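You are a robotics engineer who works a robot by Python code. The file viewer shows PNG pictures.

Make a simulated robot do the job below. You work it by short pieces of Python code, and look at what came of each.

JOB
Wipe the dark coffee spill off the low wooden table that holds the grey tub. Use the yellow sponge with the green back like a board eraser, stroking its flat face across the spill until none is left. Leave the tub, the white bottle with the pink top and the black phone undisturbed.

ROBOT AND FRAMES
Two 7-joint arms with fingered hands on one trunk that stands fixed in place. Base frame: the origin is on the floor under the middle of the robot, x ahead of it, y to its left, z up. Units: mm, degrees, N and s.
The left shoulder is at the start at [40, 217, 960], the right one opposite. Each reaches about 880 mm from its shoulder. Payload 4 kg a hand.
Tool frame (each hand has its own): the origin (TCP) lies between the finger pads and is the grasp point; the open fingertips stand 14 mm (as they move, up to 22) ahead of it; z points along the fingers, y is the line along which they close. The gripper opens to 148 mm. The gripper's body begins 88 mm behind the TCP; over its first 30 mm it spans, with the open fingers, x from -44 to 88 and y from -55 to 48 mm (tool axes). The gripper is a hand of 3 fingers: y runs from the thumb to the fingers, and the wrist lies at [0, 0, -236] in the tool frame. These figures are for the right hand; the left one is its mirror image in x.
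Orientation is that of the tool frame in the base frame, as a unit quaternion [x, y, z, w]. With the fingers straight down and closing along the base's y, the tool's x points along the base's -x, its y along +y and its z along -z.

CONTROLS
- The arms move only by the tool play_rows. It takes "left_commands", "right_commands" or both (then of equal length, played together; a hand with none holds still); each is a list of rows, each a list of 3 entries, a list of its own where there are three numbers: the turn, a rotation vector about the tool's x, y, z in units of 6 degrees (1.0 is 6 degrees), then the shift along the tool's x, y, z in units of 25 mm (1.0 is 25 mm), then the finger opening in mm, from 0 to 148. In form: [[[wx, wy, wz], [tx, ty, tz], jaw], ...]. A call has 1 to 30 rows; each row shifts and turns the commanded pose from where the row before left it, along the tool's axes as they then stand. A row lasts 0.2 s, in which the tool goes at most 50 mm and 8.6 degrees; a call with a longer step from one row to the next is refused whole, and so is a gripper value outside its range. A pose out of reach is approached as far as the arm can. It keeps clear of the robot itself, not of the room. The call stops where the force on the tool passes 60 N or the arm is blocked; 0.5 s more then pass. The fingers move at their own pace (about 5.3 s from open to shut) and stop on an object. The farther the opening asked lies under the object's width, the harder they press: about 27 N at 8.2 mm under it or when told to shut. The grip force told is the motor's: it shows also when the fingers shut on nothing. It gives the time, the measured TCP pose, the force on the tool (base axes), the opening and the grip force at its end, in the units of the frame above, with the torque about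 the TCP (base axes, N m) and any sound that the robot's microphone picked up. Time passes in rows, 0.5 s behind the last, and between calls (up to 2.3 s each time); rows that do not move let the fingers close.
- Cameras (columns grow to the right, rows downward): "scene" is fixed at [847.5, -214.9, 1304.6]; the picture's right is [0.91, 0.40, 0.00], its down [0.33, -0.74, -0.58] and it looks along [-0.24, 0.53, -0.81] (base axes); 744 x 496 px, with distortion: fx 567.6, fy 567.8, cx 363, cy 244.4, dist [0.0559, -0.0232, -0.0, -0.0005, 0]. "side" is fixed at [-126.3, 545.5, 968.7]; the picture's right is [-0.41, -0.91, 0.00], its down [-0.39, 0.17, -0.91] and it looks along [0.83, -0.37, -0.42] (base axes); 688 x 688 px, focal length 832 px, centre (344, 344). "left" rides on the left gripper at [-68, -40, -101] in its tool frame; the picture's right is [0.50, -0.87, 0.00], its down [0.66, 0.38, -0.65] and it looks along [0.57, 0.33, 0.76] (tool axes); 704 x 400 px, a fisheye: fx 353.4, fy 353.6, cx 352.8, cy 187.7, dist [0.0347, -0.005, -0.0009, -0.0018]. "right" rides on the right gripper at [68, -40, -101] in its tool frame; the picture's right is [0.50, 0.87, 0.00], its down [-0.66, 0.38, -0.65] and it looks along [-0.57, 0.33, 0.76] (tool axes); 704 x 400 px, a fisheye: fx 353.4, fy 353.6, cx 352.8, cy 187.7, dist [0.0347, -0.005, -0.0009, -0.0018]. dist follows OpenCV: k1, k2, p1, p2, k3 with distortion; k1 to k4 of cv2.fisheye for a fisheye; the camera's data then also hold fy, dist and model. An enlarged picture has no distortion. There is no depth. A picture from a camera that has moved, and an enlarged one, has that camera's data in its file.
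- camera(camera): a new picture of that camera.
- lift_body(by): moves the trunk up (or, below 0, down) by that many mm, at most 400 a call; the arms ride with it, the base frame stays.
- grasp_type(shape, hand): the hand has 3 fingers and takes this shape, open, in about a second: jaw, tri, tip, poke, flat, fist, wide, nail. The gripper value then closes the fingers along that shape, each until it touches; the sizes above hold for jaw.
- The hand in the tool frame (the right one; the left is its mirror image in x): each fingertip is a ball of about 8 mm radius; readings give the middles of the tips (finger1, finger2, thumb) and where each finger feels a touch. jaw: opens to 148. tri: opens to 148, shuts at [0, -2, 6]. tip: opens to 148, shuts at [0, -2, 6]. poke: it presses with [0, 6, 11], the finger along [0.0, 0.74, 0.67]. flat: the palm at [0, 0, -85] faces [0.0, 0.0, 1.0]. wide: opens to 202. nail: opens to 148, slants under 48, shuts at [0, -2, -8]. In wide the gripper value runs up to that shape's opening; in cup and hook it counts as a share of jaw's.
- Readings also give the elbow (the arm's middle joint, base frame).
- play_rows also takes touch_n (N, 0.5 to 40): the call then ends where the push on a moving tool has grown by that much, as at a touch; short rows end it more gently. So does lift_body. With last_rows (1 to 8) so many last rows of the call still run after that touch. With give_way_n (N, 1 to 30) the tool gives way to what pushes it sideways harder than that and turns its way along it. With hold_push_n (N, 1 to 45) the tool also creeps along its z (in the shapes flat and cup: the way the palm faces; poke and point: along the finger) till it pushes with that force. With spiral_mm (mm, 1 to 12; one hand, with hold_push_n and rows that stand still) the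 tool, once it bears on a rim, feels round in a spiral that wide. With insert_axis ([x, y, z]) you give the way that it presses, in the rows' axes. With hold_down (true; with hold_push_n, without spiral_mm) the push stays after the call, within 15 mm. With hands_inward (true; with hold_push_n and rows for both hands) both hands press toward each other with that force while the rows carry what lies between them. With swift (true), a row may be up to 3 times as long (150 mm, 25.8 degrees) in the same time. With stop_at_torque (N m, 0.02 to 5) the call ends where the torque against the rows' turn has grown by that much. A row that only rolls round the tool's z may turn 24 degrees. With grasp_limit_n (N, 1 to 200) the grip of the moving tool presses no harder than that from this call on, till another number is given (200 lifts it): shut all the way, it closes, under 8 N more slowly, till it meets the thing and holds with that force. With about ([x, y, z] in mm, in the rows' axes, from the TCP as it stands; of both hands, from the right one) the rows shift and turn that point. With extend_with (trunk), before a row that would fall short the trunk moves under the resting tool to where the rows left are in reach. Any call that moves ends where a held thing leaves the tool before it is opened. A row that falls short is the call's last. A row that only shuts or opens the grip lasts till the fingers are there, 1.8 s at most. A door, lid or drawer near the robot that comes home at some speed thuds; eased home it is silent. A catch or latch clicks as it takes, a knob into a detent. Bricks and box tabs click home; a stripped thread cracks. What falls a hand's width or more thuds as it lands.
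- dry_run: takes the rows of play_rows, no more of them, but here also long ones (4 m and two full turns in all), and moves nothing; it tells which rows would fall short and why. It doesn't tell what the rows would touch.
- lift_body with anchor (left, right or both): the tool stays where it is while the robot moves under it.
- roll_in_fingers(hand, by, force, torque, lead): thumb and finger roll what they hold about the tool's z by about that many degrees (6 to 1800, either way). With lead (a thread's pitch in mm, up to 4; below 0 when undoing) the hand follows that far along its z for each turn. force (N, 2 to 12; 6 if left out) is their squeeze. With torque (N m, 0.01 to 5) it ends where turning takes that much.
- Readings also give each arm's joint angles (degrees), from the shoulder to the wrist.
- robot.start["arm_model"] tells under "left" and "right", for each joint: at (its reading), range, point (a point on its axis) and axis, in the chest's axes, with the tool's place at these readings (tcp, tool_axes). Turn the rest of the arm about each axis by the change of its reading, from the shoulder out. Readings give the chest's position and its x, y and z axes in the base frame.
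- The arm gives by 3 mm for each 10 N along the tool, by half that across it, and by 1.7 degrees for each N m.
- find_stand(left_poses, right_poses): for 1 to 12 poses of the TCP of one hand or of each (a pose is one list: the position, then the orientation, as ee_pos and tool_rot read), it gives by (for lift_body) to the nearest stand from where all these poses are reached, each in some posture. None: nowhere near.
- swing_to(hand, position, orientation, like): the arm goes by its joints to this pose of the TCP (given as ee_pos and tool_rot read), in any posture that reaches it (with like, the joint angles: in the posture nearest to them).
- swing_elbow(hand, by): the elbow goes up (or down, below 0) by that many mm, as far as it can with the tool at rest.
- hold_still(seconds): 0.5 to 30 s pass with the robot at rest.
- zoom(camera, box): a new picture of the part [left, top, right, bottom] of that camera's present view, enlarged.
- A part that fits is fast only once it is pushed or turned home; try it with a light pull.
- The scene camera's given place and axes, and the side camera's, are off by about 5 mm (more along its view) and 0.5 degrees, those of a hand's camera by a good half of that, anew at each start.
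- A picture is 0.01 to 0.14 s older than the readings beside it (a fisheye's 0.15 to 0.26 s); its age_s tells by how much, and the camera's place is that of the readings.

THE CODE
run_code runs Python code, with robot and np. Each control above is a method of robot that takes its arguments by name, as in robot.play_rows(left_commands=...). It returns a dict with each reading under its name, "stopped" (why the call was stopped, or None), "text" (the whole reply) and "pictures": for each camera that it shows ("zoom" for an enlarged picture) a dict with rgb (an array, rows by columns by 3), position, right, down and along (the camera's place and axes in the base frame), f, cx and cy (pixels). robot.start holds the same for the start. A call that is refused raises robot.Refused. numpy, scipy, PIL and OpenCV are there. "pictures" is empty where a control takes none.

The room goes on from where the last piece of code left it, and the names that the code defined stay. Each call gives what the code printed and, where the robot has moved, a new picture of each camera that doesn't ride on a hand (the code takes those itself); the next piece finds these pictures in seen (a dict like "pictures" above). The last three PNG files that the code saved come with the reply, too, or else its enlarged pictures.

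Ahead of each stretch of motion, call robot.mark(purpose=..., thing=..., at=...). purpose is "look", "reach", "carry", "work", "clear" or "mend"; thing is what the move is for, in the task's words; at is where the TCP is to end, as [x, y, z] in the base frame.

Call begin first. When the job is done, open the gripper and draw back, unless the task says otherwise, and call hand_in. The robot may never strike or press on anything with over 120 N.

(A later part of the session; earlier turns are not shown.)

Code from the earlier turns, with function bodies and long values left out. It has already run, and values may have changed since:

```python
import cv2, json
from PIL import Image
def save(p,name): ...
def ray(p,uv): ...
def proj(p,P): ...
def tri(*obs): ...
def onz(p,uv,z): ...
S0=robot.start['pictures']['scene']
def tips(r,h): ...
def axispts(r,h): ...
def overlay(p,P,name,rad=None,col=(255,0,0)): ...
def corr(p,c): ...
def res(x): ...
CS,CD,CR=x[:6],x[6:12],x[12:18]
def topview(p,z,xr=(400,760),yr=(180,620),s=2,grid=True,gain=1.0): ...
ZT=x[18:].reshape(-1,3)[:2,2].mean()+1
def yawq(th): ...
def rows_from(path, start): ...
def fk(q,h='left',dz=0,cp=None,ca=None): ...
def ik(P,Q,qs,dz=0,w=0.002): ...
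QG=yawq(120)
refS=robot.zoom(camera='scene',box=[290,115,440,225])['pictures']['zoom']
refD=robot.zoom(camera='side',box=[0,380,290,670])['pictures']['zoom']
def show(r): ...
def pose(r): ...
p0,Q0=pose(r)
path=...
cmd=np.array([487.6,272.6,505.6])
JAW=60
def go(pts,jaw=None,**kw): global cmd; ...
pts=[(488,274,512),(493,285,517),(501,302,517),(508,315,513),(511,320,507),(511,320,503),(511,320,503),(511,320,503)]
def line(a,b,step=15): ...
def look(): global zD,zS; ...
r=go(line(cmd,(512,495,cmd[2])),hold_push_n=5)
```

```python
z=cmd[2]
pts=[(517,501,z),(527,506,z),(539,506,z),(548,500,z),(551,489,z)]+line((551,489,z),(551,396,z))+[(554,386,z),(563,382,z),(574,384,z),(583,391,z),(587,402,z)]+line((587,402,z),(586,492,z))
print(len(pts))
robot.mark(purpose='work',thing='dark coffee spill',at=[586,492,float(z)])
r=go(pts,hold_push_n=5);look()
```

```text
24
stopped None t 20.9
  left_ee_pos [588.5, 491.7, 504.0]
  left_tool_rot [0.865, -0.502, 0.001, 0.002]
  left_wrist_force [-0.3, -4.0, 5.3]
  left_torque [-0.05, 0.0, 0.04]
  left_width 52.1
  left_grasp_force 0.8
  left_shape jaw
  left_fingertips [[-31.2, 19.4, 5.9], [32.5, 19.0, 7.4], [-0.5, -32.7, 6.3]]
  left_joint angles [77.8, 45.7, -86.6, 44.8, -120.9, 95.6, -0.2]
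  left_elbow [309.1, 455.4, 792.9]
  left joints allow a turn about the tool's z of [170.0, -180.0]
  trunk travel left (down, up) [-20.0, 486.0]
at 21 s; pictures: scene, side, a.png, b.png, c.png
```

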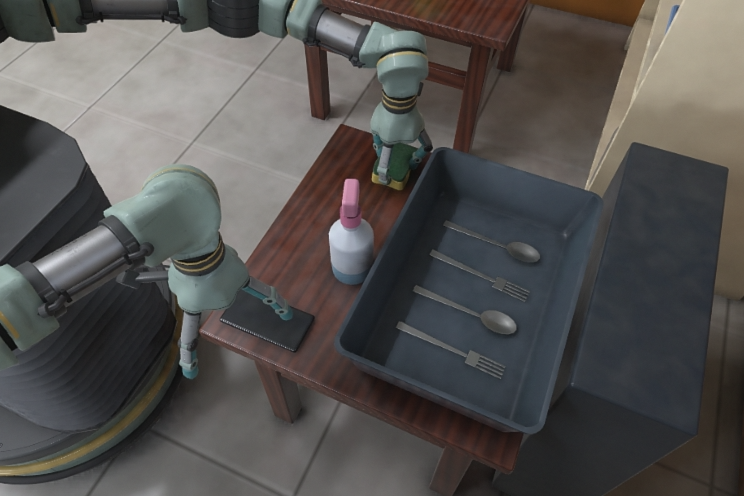

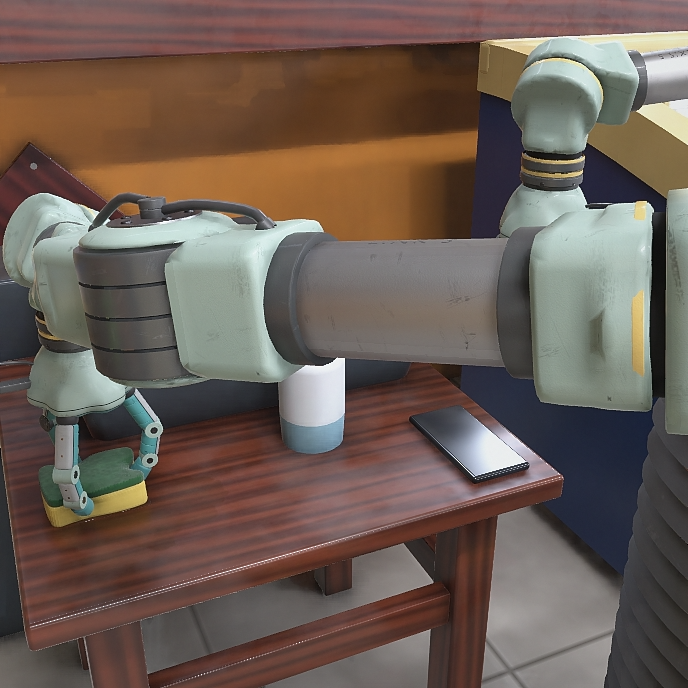

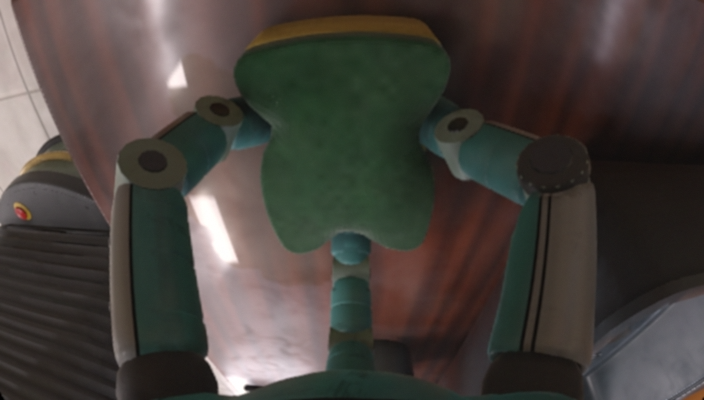

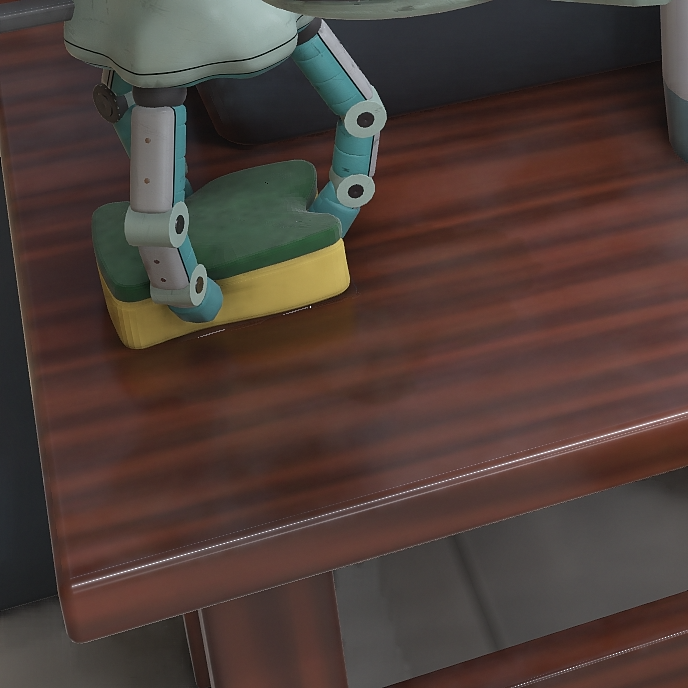

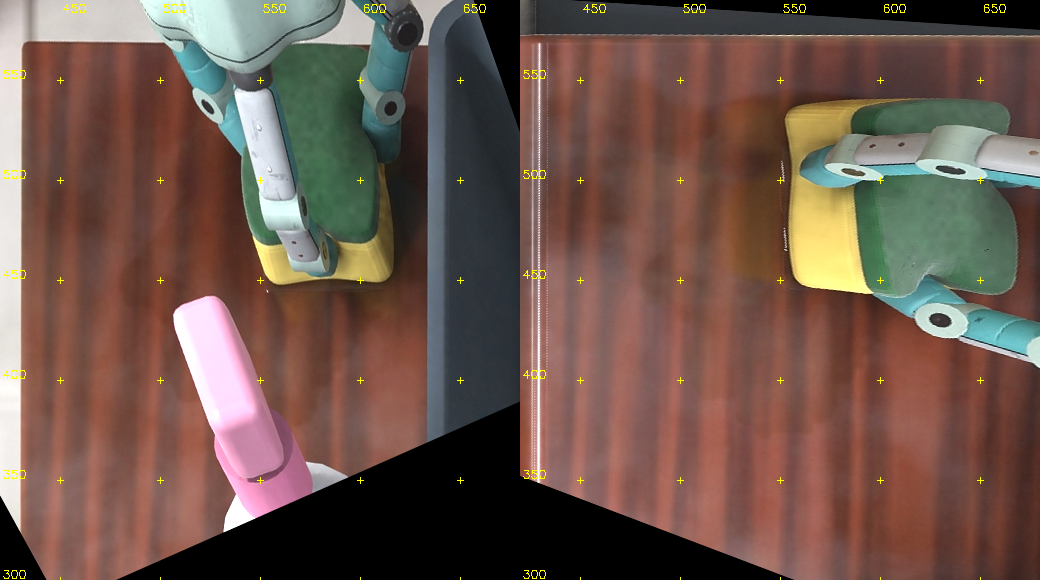

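```python
def enh(p,name,g=1.9):
    Image.fromarray(np.clip(np.asarray(p['rgb']).astype(float)*g,0,255).astype(np.uint8)).save(name)
a=robot.zoom(camera='scene',box=[315,135,435,220])['pictures']['zoom'];enh(a,'a.png',2.2)
b=robot.zoom(camera='side',box=[30,420,230,620])['pictures']['zoom'];enh(b,'b.png',1.7)
def ratio(p,ref,c,xr=(420,680),yr=(300,590)):
    A=topview(corr(p,c),ZT,xr,yr,2,False).astype(float);B=topview(corr(ref,c),ZT,xr,yr,2,False).astype(float)
    A=cv2.GaussianBlur(A,(0,0),1.5);B=cv2.GaussianBlur(B,(0,0),1.5)
    return np.clip(128+np.log((A+2)/(B+2))*450,0,255).astype(np.uint8)
Image.fromarray(np.hstack([ratio(zS,refS,CS),ratio(zD,refD,CD)])).save('c.png')
```

```text
at 21 s; pictures: a.png, b.png, c.png
```

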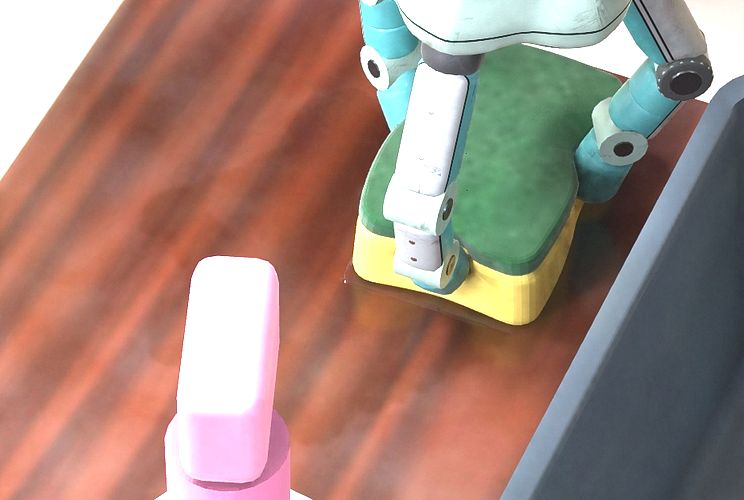

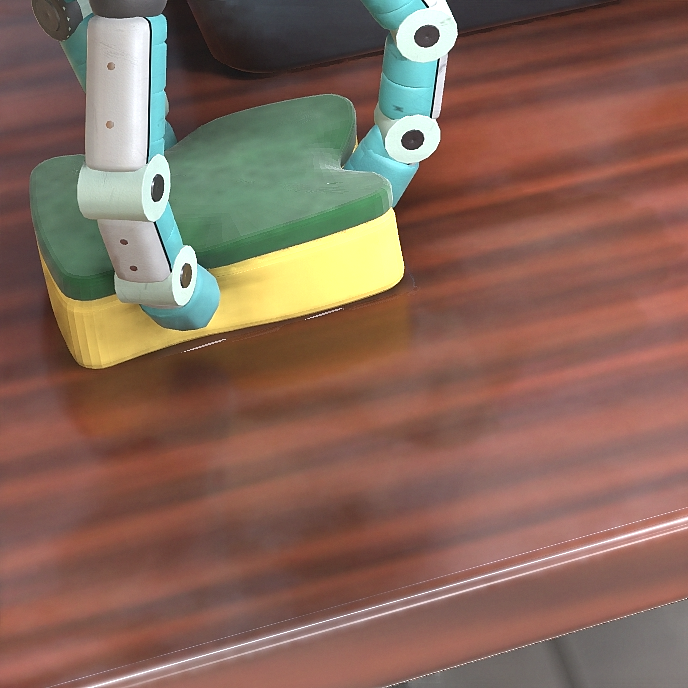

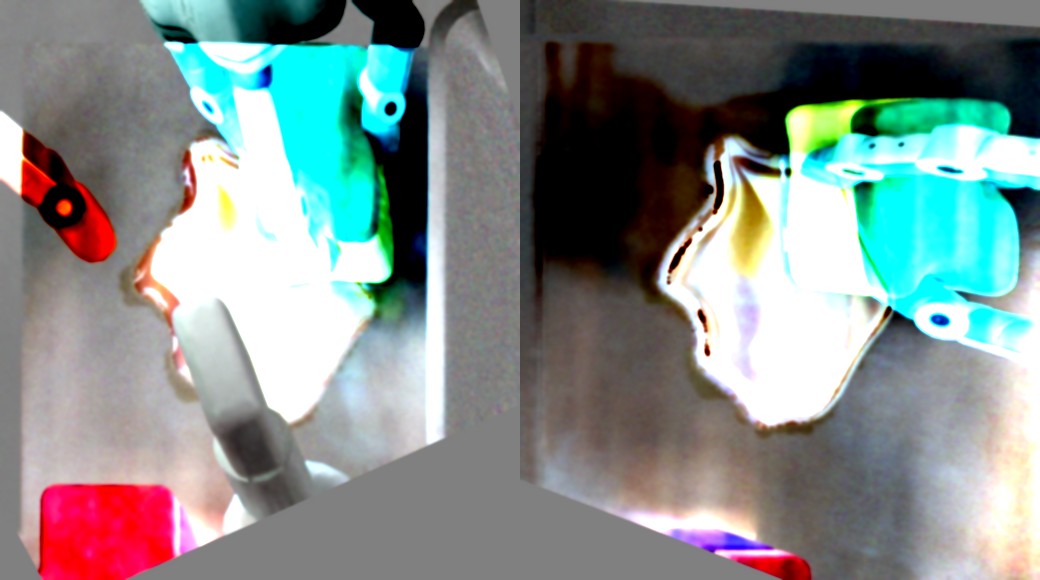

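```python
z=cmd[2]
pts=line(cmd,(578,462,z))+line((578,462,z),(530,395,z))+line((530,395,z),(504,322,z))
robot.mark(purpose='work',thing='dark coffee spill',at=[504,322,float(z)])
r=go(pts,hold_push_n=5);look()
a=robot.zoom(camera='scene',box=[315,135,435,220])['pictures']['zoom'];enh(a,'a.png',2.2)
b=robot.zoom(camera='side',box=[40,400,300,660])['pictures']['zoom'];enh(b,'b.png',1.7)
```

```text
stopped None t 24.4
  left_ee_pos [503.7, 325.6, 502.7]
  left_tool_rot [0.865, -0.502, 0.0, -0.004]
  left_wrist_force [1.4, 2.7, 3.8]
  left_torque [0.08, -0.04, -0.02]
  left_width 52.0
  left_grasp_force 0.4
  left_shape jaw
  left_fingertips [[-33.2, 17.9, 6.8], [31.3, 17.7, 7.5], [-0.4, -35.1, 6.0]]
  left_joint angles [74.1, 52.6, -85.8, 95.2, -131.4, 99.0, 42.4]
  left_elbow [275.0, 487.9, 784.3]
  left joints allow a turn about the tool's z of [220.0, -150.0]
  trunk travel left (down, up) [-20.0, 486.0]
at 24 s; pictures: scene, side, c.png, a.png, b.png
```

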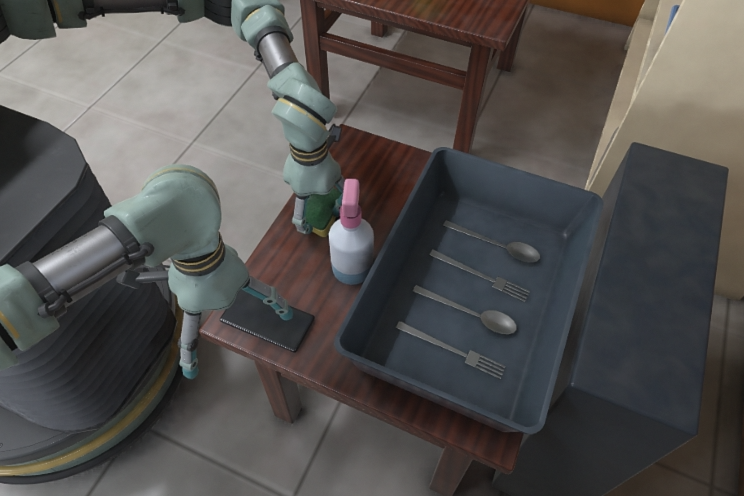

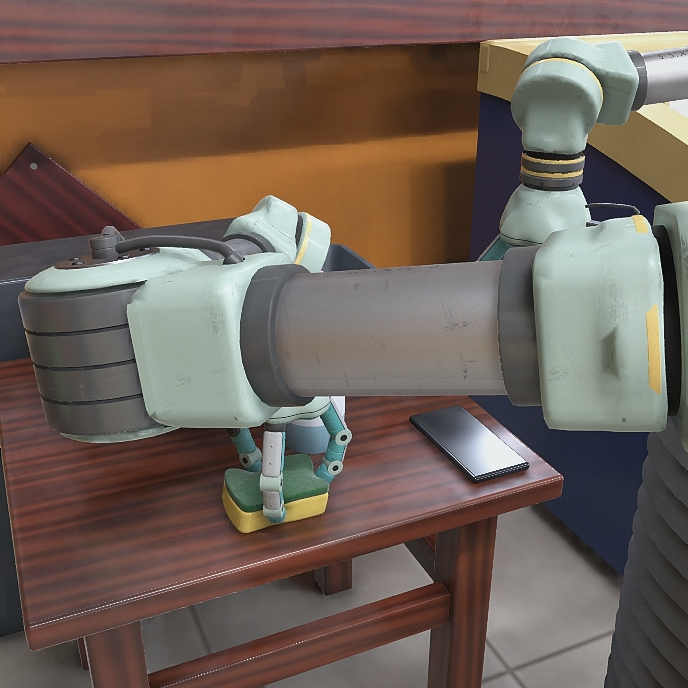

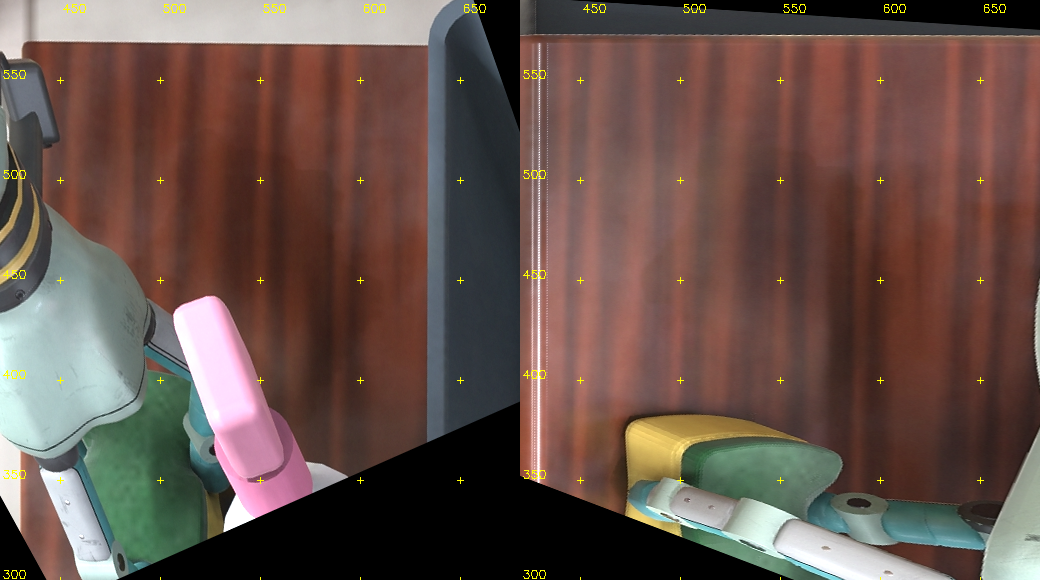

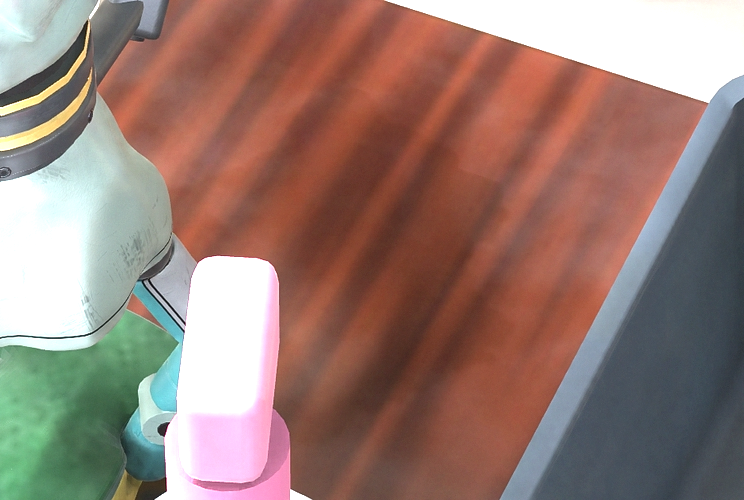

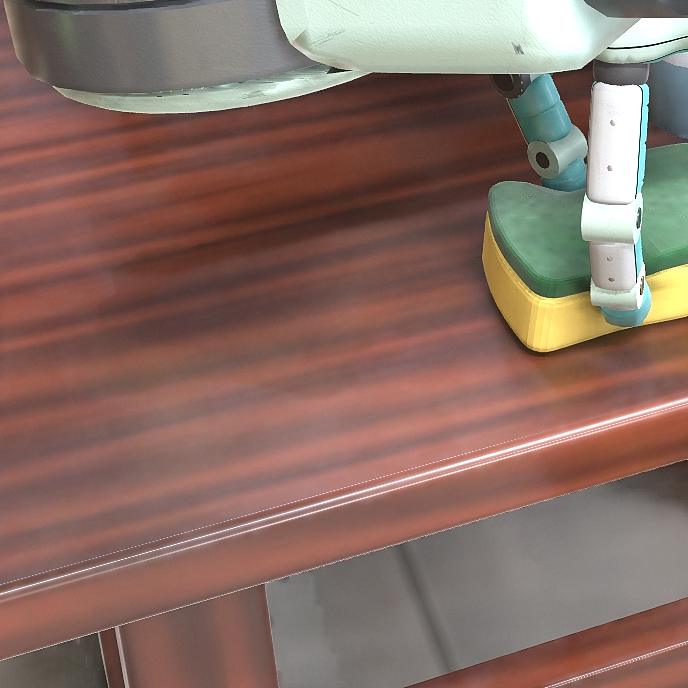

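```python
Image.fromarray(np.hstack([ratio(zS,refS,CS),ratio(zD,refD,CD)])).save('c.png')
zS24,zD24=zS,zD
b=robot.zoom(camera='side',box=[70,440,230,600])['pictures']['zoom'];save(b,'b.png')
save(robot.camera(camera='left')['pictures']['left'],'a.png')
```

```text
at 24 s; pictures: c.png, b.png, a.png
```

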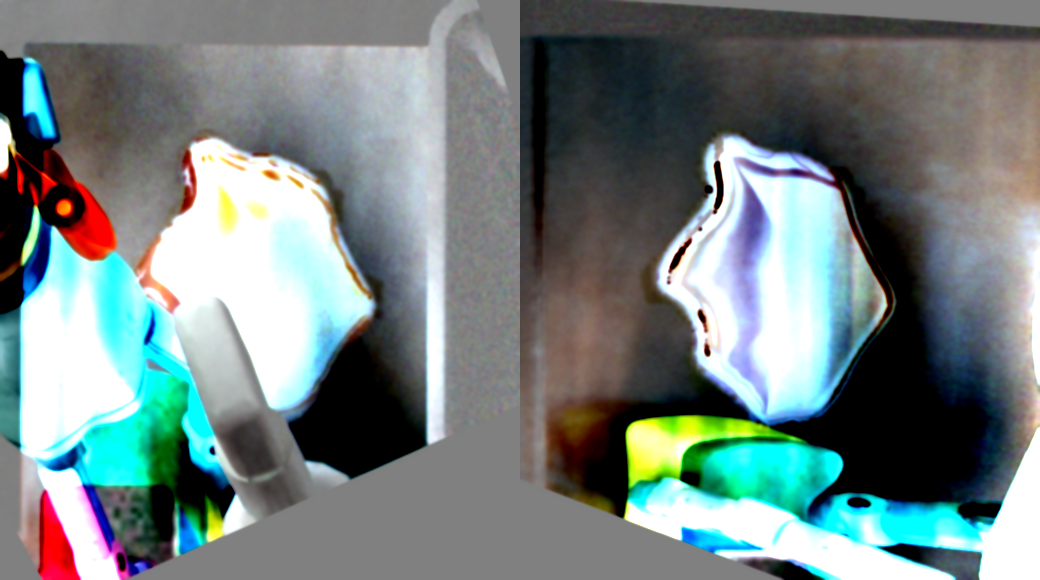

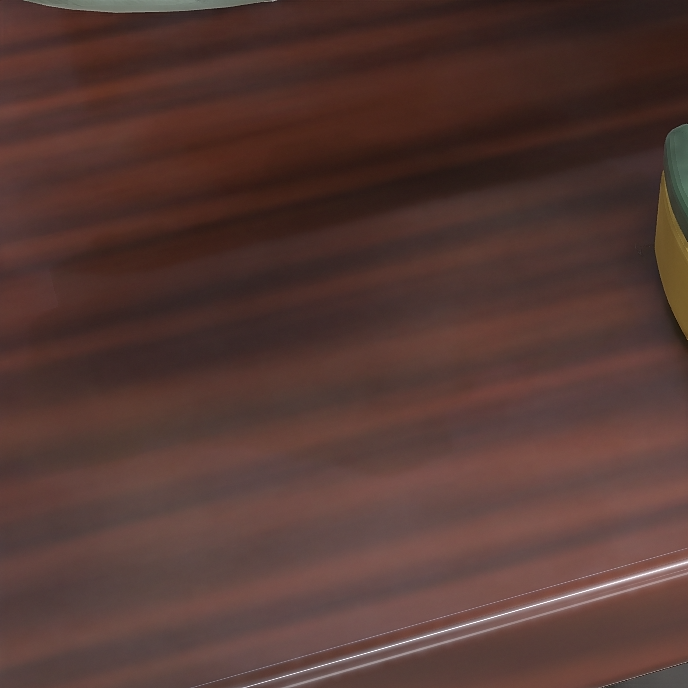

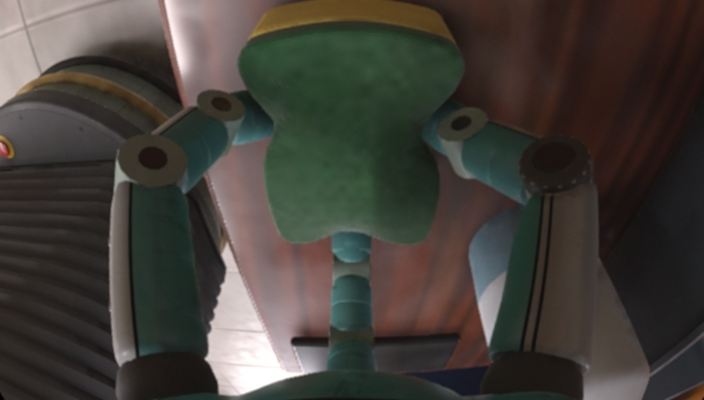

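```python
robot.mark(purpose='look',thing='dark coffee spill',at=[float(a) for a in cmd])
r=robot.hold_still(seconds=5);show(r)
zS=robot.zoom(camera='scene',box=[290,115,440,225])['pictures']['zoom']
zD=robot.zoom(camera='side',box=[0,380,290,670])['pictures']['zoom']
def ratio2(p,ref,c,g=1500,xr=(420,680),yr=(300,590)):
    A=topview(corr(p,c),ZT,xr,yr,2,False).astype(float).sum(2);B=topview(corr(ref,c),ZT,xr,yr,2,False).astype(float).sum(2)
    A=cv2.GaussianBlur(A,(0,0),2);B=cv2.GaussianBlur(B,(0,0),2);l=np.log((A+2)/(B+2));l-=np.median(l)
    print([round(l[int((590-y)*2),int((x-420)*2)],3) for x,y in[(505,450),(530,490),(560,470),(590,450),(560,400),(560,550)]])
    return np.clip(128+l*g,0,255).astype(np.uint8)
Image.fromarray(np.hstack([ratio2(zS,zS24,CS),ratio2(zD,zD24,CD)])).save('a.png')
Image.fromarray(np.hstack([topview(corr(p,c),ZT,xr=(420,680),yr=(300,590),s=2,gain=1.7) for p,c in((zS,CS),(zD,CD))])).save('b.png')
```

```text
stopped None t 29.4
  left_ee_pos [503.5, 325.3, 502.6]
  left_tool_rot [0.865, -0.502, 0.001, -0.003]
  left_wrist_force [0.9, 3.5, 5.1]
  left_mean force [1.33, 3.06, 5.11]
  left_torque [0.06, 0.01, 0.0]
  left_width 52.0
  left_grasp_force 0.6
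  left_shape jaw
  left_fingertips [[-33.2, 17.9, 6.8], [31.3, 17.7, 7.5], [-0.4, -35.1, 6.0]]
  left_joint angles [74.1, 52.6, -85.8, 95.2, -131.4, 99.0, 42.4]
  left_elbow [275.0, 487.9, 784.3]
  trunk travel left (down, up) [-20.0, 486.0]
[np.float64(0.028), np.float64(0.026), np.float64(0.003), np.float64(0.027), np.float64(0.03), np.float64(-0.008)]
[np.float64(0.007), np.float64(0.021), np.float64(0.016), np.float64(0.024), np.float64(0.026), np.float64(-0.0)]
at 29 s; pictures: scene, side, a.png, b.png
```

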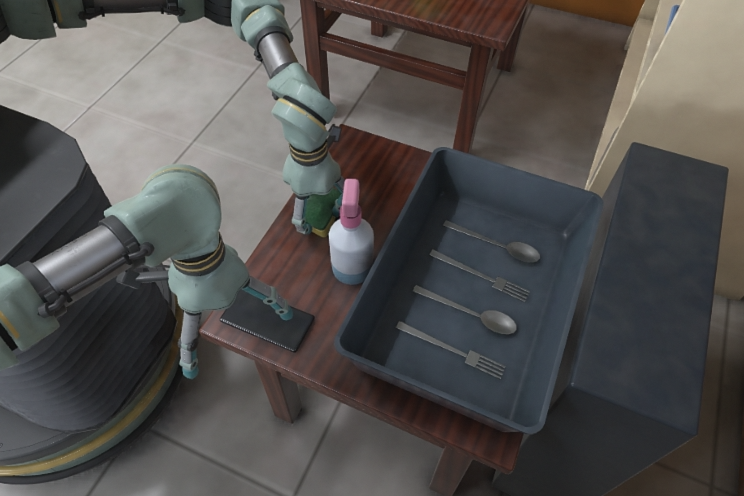

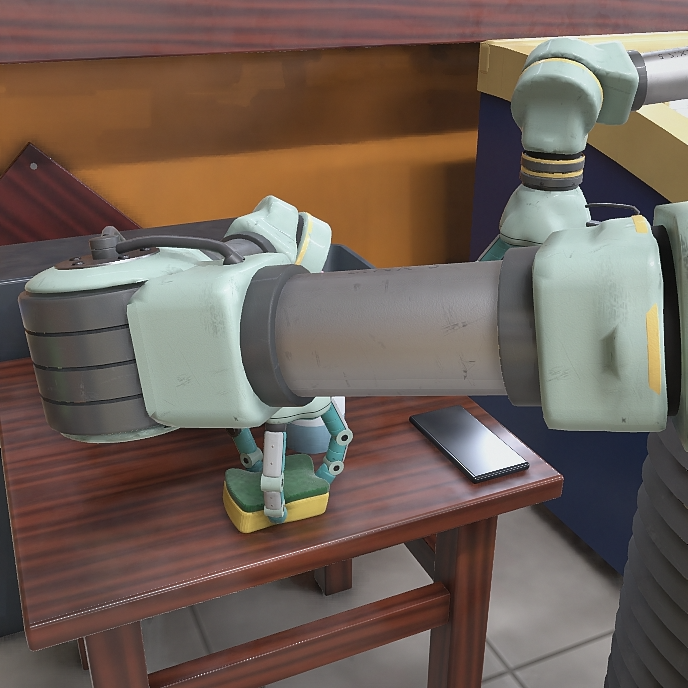

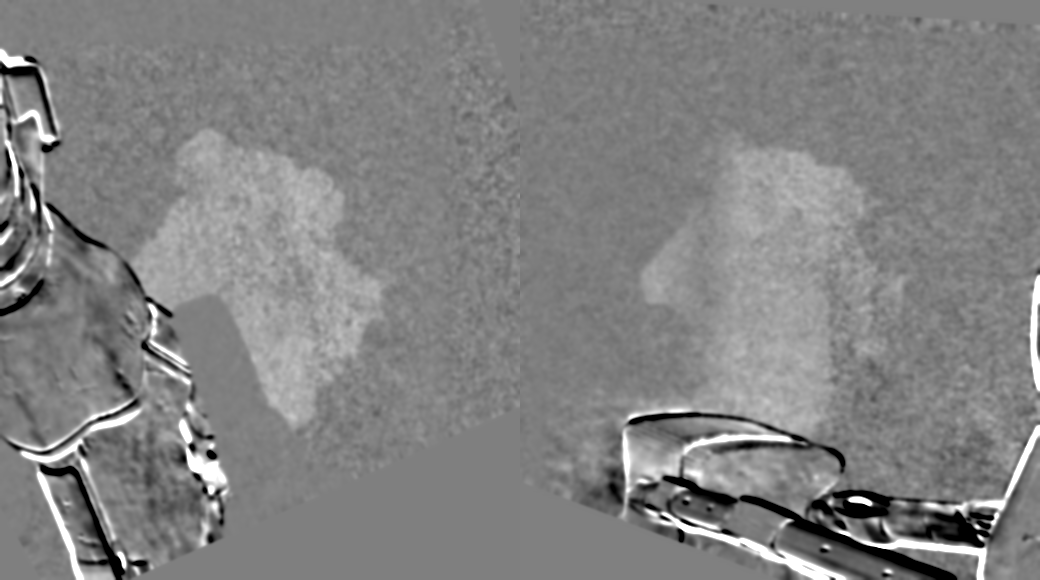

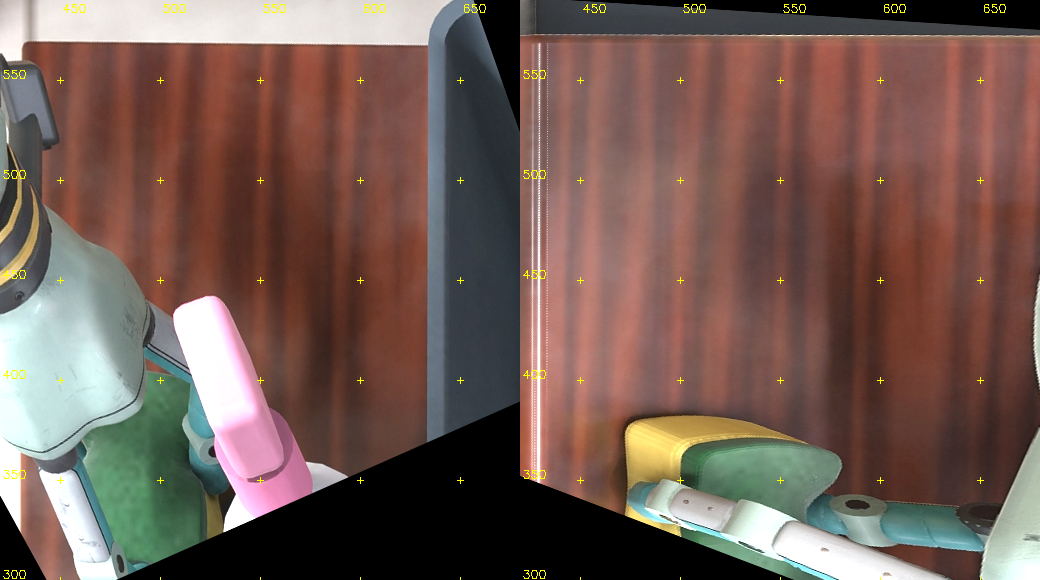

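```python
pts=[(503,324,510),(500,313,516),(494,293,516),(490,277,512),(489,271,507),(489,271,504)]
robot.mark(purpose='carry',thing='yellow sponge with the green back',at=[489,271,504])
r=go(pts)
a=robot.zoom(camera='scene',box=[280,125,440,245])['pictures']['zoom'];enh(a,'a.png',1.8)
b=robot.zoom(camera='side',box=[120,380,410,670])['pictures']['zoom'];enh(b,'b.png',1.5)
```

```text
stopped None t 31.0
  left_ee_pos [486.1, 270.8, 504.4]
  left_tool_rot [0.866, -0.501, -0.001, 0.0]
  left_wrist_force [0.2, 2.1, 4.5]
  left_torque [0.05, -0.01, -0.04]
  left_width 51.8
  left_grasp_force 0.5
  left_shape jaw
  left_fingertips [[-33.2, 17.9, 6.8], [31.3, 17.7, 7.5], [-0.4, -35.1, 6.0]]
  left_joint angles [73.7, 48.6, -85.8, 101.3, -134.0, 101.7, 51.3]
  left_elbow [296.9, 472.4, 775.5]
  left joints allow a turn about the tool's z of [240.0, -140.0]
  trunk travel left (down, up) [-19.0, 486.0]
at 31 s; pictures: scene, side, a.png, b.png
```

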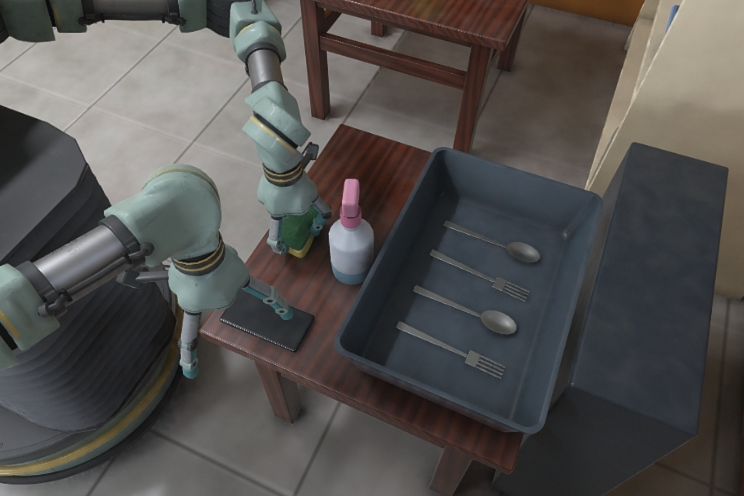

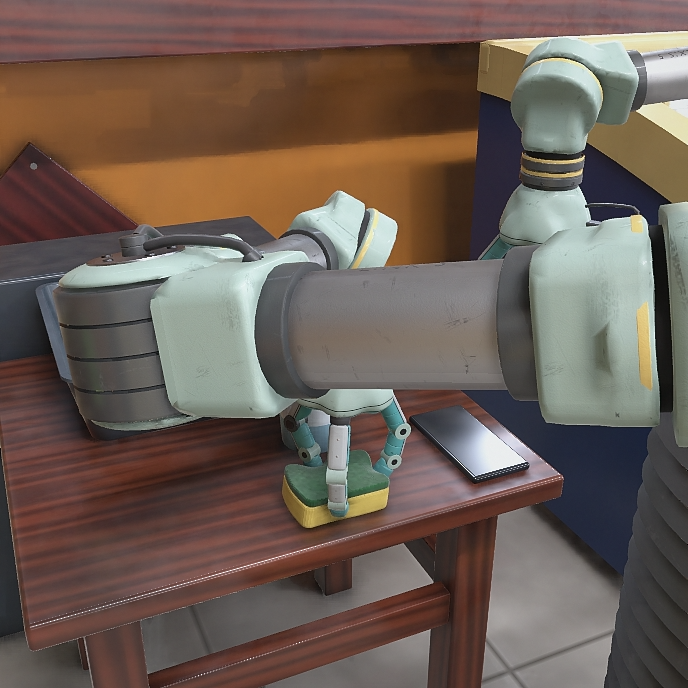

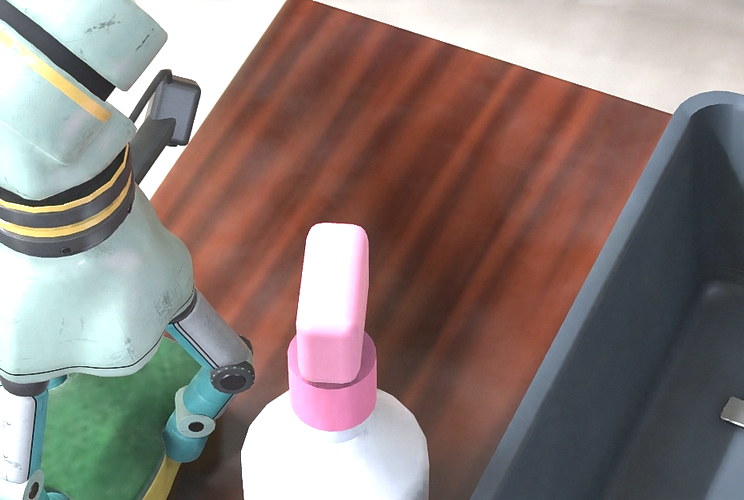

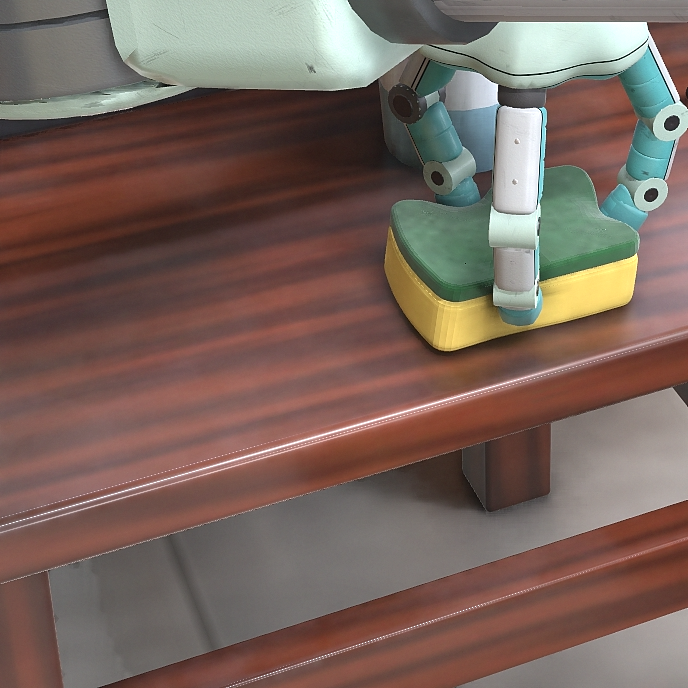

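```python
c=cmd.copy();E=np.array([440,285,660.])
path=[(c,QG,105)]*7+[(c+[0,0,6],QG,110),(c+[0,0,22],QG,120),(c+[-5,1,50],QG,130),(c+[-17,5,85],QG,140),(c+[-32,9,120],QG,148),(c+[-44,13,145],QG,148),(E,QG,148)]
rows=rows_from(path,(c,QG));d=robot.dry_run(left_commands=rows)['text'];print(d);assert 'every row is in reach' in d
robot.mark(purpose='clear',thing='yellow sponge with the green back',at=E.tolist())
r=robot.play_rows(left_commands=rows);show(r)
Sn=robot.camera(camera='scene')['pictures']['scene'];Dn=robot.camera(camera='side')['pictures']['side']
Image.fromarray(np.clip(np.abs(Sn['rgb'].astype(int)-S0['rgb'])*4,0,255).astype(np.uint8)).save('a.png')
enh(robot.zoom(camera='scene',box=[260,120,460,270])['pictures']['zoom'],'b.png',1.6)
enh(robot.zoom(camera='side',box=[10,270,410,670])['pictures']['zoom'],'c.png',1.3)
```

```text
every row is in reach
left fingertips at the last pose, as now bent (base frame): [[405.0, 303.0, 651.0], [437.0, 248.0, 651.0], [468.0, 301.0, 652.0]]
stopped None t 36.0
  left_ee_pos [436.7, 283.9, 656.7]
  left_tool_rot [0.865, -0.502, 0.0, 0.0]
  left_wrist_force [0.6, -1.1, 0.0]
  left_torque [-0.02, 0.01, 0.02]
  left_width 147.8
  left_grasp_force 0.1
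  left_shape jaw
  left_fingertips [[-70.9, 40.6, 6.2], [71.5, 40.7, 5.6], [0.4, -82.4, 6.2]]
  left_joint angles [91.7, 56.4, -83.0, 115.5, -126.6, 119.8, 48.4]
  left_elbow [265.1, 502.6, 859.4]
  left joints allow a turn about the tool's z of [230.0, -150.0]
  trunk travel left (down, up) [-19.0, 486.0]
at 36 s; pictures: scene, side, a.png, b.png, c.png
```

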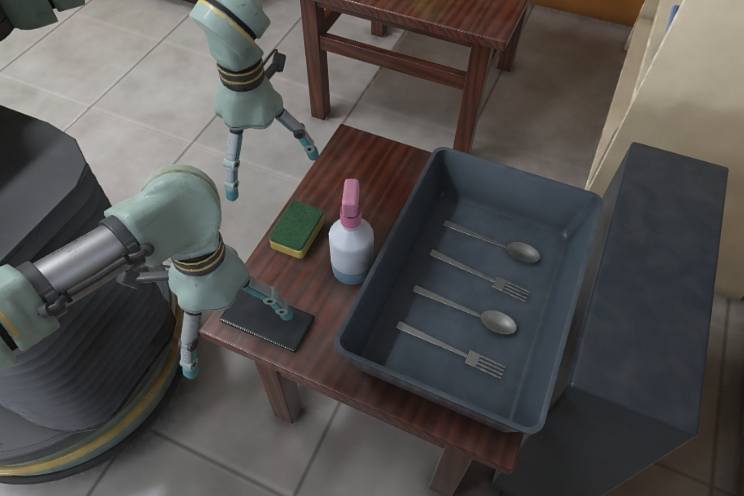

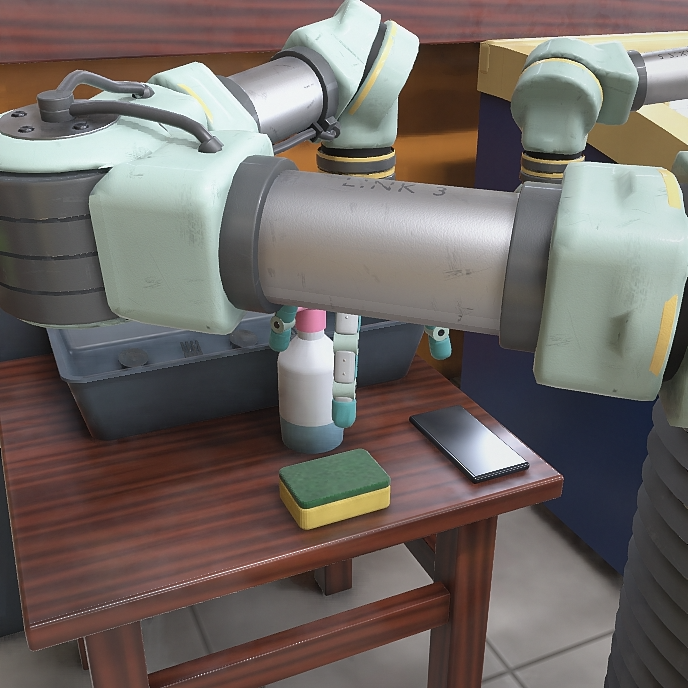

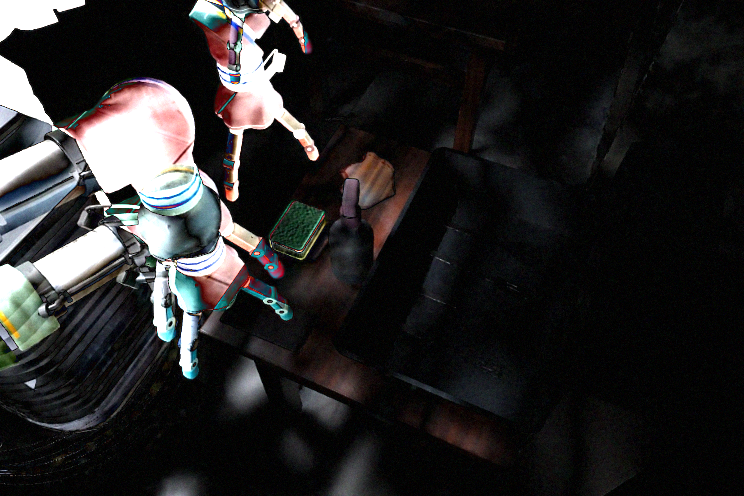

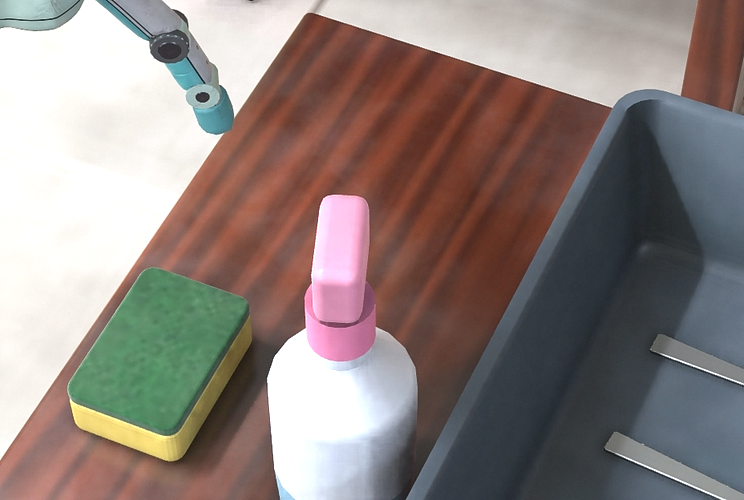

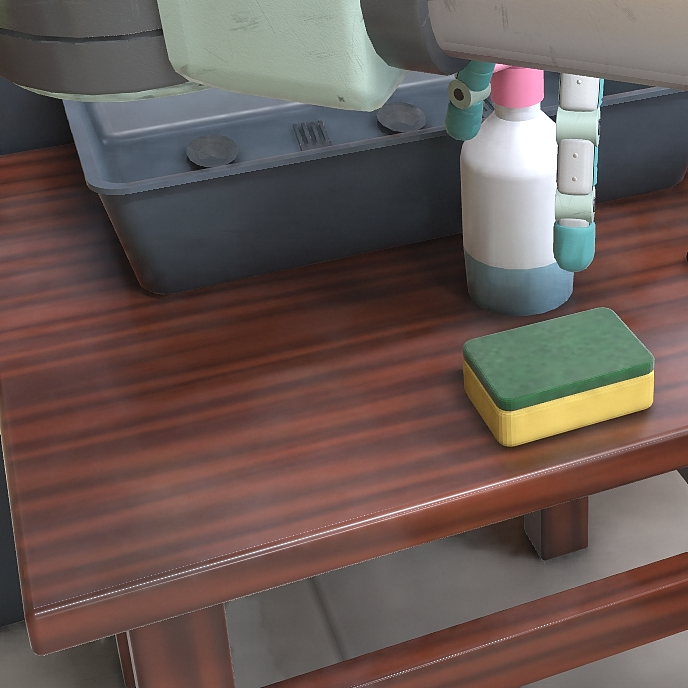

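Request:
hand_in()

```text
Handed in.
```

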